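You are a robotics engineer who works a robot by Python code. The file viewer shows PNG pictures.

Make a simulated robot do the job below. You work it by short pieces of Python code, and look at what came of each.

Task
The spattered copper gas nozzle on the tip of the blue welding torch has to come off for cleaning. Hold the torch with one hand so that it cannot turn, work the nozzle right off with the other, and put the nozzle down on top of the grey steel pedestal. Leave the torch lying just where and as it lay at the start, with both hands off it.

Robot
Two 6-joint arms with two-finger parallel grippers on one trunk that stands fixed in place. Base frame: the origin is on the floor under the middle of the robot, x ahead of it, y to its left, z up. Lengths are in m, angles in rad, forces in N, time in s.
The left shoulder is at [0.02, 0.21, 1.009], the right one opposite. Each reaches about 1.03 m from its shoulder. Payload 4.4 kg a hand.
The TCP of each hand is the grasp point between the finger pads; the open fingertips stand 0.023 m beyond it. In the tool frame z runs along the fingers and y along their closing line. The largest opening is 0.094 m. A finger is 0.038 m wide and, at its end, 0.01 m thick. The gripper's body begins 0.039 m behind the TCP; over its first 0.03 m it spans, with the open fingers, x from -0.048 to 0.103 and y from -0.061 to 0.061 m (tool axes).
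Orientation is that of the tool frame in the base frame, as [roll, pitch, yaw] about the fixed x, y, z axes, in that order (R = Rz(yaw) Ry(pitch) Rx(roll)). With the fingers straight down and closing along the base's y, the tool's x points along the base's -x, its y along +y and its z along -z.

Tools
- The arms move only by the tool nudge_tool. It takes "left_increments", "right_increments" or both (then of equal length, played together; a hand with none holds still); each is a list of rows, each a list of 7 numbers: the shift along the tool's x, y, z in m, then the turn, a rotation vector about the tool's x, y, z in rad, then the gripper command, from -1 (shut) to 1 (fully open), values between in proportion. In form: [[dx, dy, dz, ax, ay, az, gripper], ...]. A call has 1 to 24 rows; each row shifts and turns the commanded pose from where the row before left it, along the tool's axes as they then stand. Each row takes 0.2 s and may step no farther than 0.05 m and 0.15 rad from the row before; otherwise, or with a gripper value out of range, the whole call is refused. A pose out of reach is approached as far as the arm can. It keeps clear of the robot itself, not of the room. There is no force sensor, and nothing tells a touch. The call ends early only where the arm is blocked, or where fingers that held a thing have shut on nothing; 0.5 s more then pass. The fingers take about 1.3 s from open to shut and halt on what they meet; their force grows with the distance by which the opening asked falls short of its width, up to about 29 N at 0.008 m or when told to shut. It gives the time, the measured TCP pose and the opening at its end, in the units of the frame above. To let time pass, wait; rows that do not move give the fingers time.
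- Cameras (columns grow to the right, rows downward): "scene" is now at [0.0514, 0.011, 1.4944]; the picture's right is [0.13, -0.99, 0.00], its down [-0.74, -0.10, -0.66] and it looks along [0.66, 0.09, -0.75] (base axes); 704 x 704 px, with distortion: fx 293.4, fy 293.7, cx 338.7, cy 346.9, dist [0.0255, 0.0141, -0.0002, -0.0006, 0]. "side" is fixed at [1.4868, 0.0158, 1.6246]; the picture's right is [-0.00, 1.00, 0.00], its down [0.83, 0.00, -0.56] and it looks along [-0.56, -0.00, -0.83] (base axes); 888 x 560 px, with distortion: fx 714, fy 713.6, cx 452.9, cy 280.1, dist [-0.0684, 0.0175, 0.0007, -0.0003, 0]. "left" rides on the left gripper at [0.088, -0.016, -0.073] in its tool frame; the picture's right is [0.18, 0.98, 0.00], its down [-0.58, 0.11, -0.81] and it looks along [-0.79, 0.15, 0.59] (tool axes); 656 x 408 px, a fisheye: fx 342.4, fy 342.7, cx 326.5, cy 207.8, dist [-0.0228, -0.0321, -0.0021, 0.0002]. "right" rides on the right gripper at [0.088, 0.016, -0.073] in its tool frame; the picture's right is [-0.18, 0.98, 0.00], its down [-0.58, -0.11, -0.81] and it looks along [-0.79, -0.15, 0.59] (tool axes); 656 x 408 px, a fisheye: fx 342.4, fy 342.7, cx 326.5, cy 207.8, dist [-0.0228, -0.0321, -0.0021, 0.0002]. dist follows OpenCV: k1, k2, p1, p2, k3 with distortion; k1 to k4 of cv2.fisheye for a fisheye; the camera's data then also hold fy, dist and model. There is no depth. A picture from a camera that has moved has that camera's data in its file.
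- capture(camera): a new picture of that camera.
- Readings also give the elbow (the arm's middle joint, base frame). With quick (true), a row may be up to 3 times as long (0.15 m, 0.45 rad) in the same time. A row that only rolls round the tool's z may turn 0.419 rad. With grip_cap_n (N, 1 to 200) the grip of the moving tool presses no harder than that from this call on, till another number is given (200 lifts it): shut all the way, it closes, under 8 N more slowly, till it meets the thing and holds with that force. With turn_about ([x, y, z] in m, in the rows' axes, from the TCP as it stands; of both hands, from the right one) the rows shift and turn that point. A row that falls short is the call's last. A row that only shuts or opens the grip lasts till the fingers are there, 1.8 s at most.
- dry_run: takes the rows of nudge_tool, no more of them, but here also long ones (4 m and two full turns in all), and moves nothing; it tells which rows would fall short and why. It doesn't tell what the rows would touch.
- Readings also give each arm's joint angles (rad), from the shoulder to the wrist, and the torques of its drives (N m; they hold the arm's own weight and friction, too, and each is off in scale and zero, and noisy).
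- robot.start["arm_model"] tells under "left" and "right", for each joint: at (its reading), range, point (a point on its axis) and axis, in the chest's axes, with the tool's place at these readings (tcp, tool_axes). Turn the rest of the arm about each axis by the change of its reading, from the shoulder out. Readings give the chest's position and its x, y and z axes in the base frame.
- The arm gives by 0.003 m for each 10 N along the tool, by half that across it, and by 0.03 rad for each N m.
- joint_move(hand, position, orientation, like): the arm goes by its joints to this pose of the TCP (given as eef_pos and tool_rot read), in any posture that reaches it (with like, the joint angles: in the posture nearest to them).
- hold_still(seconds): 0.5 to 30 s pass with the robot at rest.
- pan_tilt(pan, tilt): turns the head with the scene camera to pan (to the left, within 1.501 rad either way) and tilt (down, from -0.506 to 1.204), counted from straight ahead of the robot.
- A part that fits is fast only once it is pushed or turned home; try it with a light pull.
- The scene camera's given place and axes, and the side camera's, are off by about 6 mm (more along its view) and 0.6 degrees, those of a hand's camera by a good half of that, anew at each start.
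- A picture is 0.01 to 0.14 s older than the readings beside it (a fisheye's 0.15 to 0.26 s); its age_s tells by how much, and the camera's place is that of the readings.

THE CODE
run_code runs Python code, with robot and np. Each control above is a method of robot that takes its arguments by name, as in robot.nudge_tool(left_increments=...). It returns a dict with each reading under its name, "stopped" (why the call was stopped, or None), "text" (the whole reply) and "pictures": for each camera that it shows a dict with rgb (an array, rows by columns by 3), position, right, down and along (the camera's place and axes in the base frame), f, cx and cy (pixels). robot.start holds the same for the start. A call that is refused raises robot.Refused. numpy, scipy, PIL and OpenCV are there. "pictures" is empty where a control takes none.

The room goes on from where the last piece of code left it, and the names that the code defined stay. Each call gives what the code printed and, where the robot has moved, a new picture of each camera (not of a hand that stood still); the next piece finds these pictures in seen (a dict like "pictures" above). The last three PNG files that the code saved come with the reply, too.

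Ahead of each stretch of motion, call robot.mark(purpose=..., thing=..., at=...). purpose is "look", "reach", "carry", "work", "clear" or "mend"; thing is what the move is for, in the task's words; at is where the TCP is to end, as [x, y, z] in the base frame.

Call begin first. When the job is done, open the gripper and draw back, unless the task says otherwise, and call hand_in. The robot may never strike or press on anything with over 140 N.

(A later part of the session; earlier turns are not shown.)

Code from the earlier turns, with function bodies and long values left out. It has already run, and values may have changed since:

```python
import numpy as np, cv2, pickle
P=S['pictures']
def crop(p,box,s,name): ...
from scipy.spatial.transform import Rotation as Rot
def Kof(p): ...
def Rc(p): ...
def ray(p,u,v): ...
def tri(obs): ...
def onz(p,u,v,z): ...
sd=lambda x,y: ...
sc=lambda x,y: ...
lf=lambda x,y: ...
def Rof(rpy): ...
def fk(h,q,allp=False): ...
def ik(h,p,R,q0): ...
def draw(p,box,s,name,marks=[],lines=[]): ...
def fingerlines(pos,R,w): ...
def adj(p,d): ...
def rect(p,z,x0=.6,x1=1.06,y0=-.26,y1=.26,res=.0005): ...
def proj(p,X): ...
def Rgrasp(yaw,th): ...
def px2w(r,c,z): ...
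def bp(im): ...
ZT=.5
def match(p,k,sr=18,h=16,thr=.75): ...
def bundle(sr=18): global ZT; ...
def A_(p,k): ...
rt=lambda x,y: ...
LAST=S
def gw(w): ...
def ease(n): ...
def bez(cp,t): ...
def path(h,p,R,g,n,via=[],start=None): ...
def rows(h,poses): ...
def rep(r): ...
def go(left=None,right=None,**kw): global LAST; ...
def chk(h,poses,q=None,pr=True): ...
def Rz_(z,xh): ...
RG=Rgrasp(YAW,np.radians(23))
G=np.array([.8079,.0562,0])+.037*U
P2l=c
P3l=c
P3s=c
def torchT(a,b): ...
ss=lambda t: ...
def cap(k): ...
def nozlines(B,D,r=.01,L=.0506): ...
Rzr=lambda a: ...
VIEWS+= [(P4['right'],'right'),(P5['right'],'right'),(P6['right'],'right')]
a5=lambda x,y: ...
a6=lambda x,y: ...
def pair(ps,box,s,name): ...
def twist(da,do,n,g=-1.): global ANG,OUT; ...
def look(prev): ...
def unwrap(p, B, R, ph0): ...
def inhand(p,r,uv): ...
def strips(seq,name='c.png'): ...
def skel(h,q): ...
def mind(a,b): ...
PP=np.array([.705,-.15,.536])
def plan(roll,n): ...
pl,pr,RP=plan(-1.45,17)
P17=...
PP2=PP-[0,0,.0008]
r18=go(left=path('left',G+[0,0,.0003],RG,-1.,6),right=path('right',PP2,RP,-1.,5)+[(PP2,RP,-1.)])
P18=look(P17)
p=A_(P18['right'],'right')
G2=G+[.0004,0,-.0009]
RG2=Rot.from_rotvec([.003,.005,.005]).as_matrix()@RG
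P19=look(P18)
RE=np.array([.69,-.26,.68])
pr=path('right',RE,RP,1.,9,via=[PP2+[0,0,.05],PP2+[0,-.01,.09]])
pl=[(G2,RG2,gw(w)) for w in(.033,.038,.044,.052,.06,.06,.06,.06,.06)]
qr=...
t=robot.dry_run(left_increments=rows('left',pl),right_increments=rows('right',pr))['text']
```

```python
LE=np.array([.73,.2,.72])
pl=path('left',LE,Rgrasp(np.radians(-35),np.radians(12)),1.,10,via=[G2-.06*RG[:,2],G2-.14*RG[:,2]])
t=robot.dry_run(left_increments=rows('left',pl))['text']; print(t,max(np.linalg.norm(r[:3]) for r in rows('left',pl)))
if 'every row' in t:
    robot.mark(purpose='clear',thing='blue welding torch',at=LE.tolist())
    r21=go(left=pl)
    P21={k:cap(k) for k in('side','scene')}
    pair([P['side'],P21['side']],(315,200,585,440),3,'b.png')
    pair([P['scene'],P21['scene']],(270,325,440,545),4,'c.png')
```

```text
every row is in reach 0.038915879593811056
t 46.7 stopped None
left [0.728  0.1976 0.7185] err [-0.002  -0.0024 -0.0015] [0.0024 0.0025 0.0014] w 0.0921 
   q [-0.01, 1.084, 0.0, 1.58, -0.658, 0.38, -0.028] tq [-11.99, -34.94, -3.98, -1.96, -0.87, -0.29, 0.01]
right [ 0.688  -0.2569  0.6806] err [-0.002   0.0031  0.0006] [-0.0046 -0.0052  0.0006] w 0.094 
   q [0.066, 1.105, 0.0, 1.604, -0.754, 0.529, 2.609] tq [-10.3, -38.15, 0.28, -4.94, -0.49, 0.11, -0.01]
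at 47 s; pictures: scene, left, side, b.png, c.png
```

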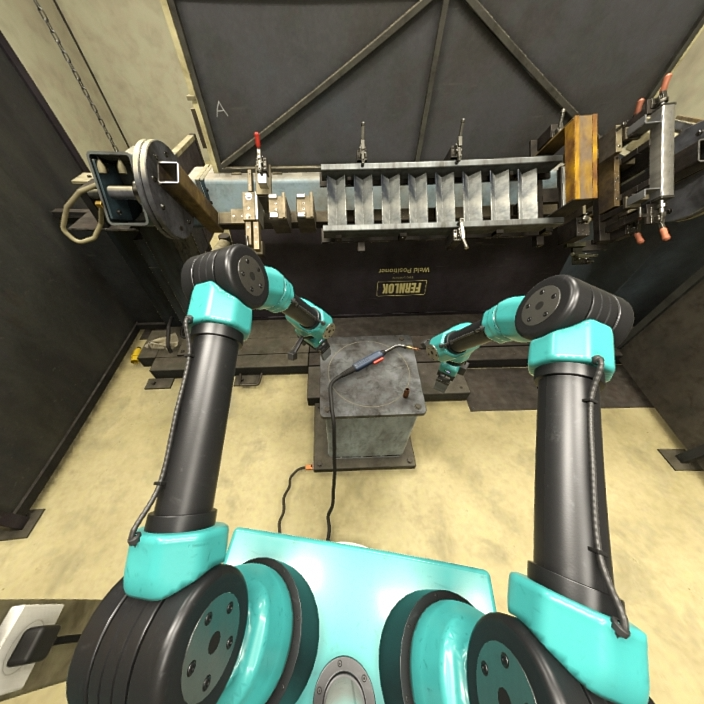

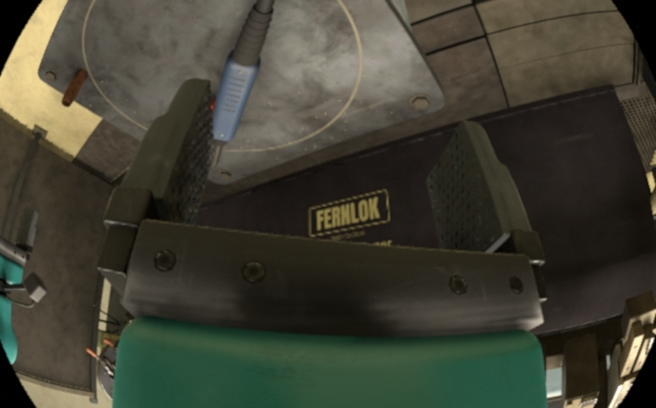

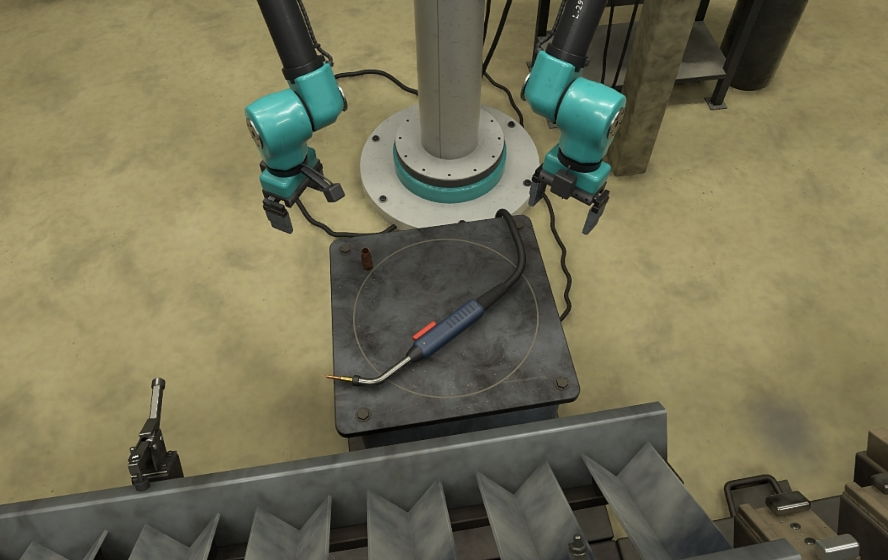

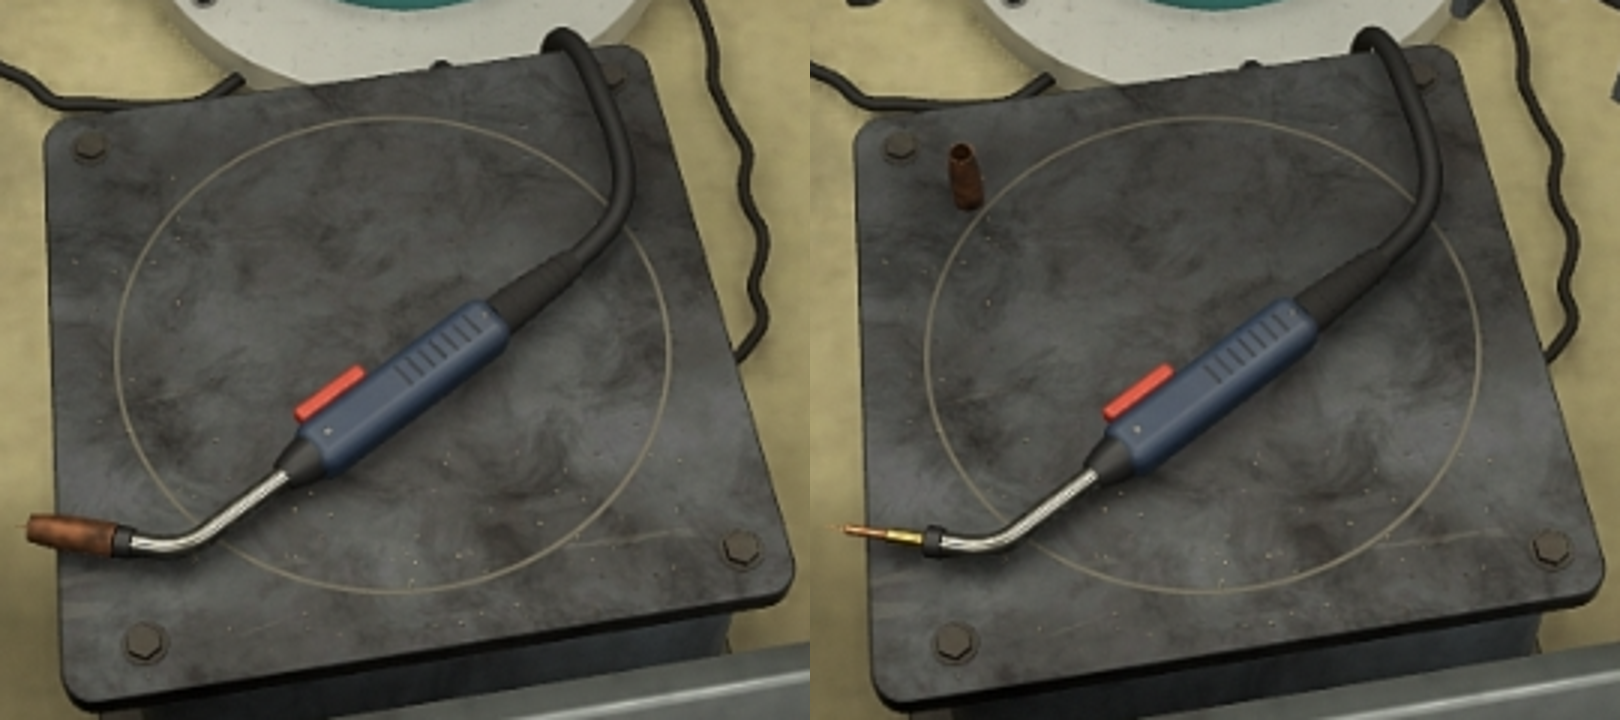

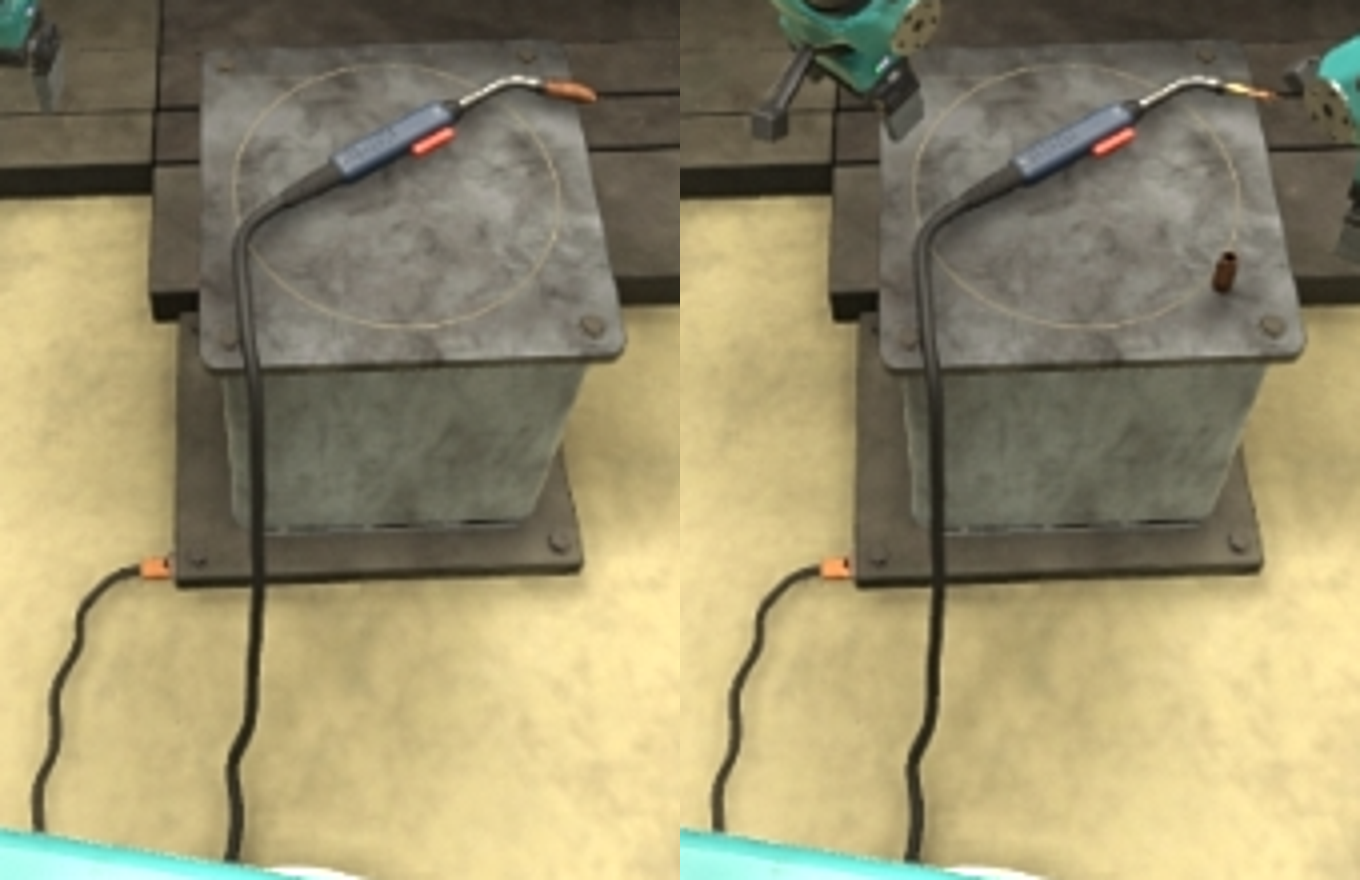

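Request:
hand_in()

```text
Handed in.
```

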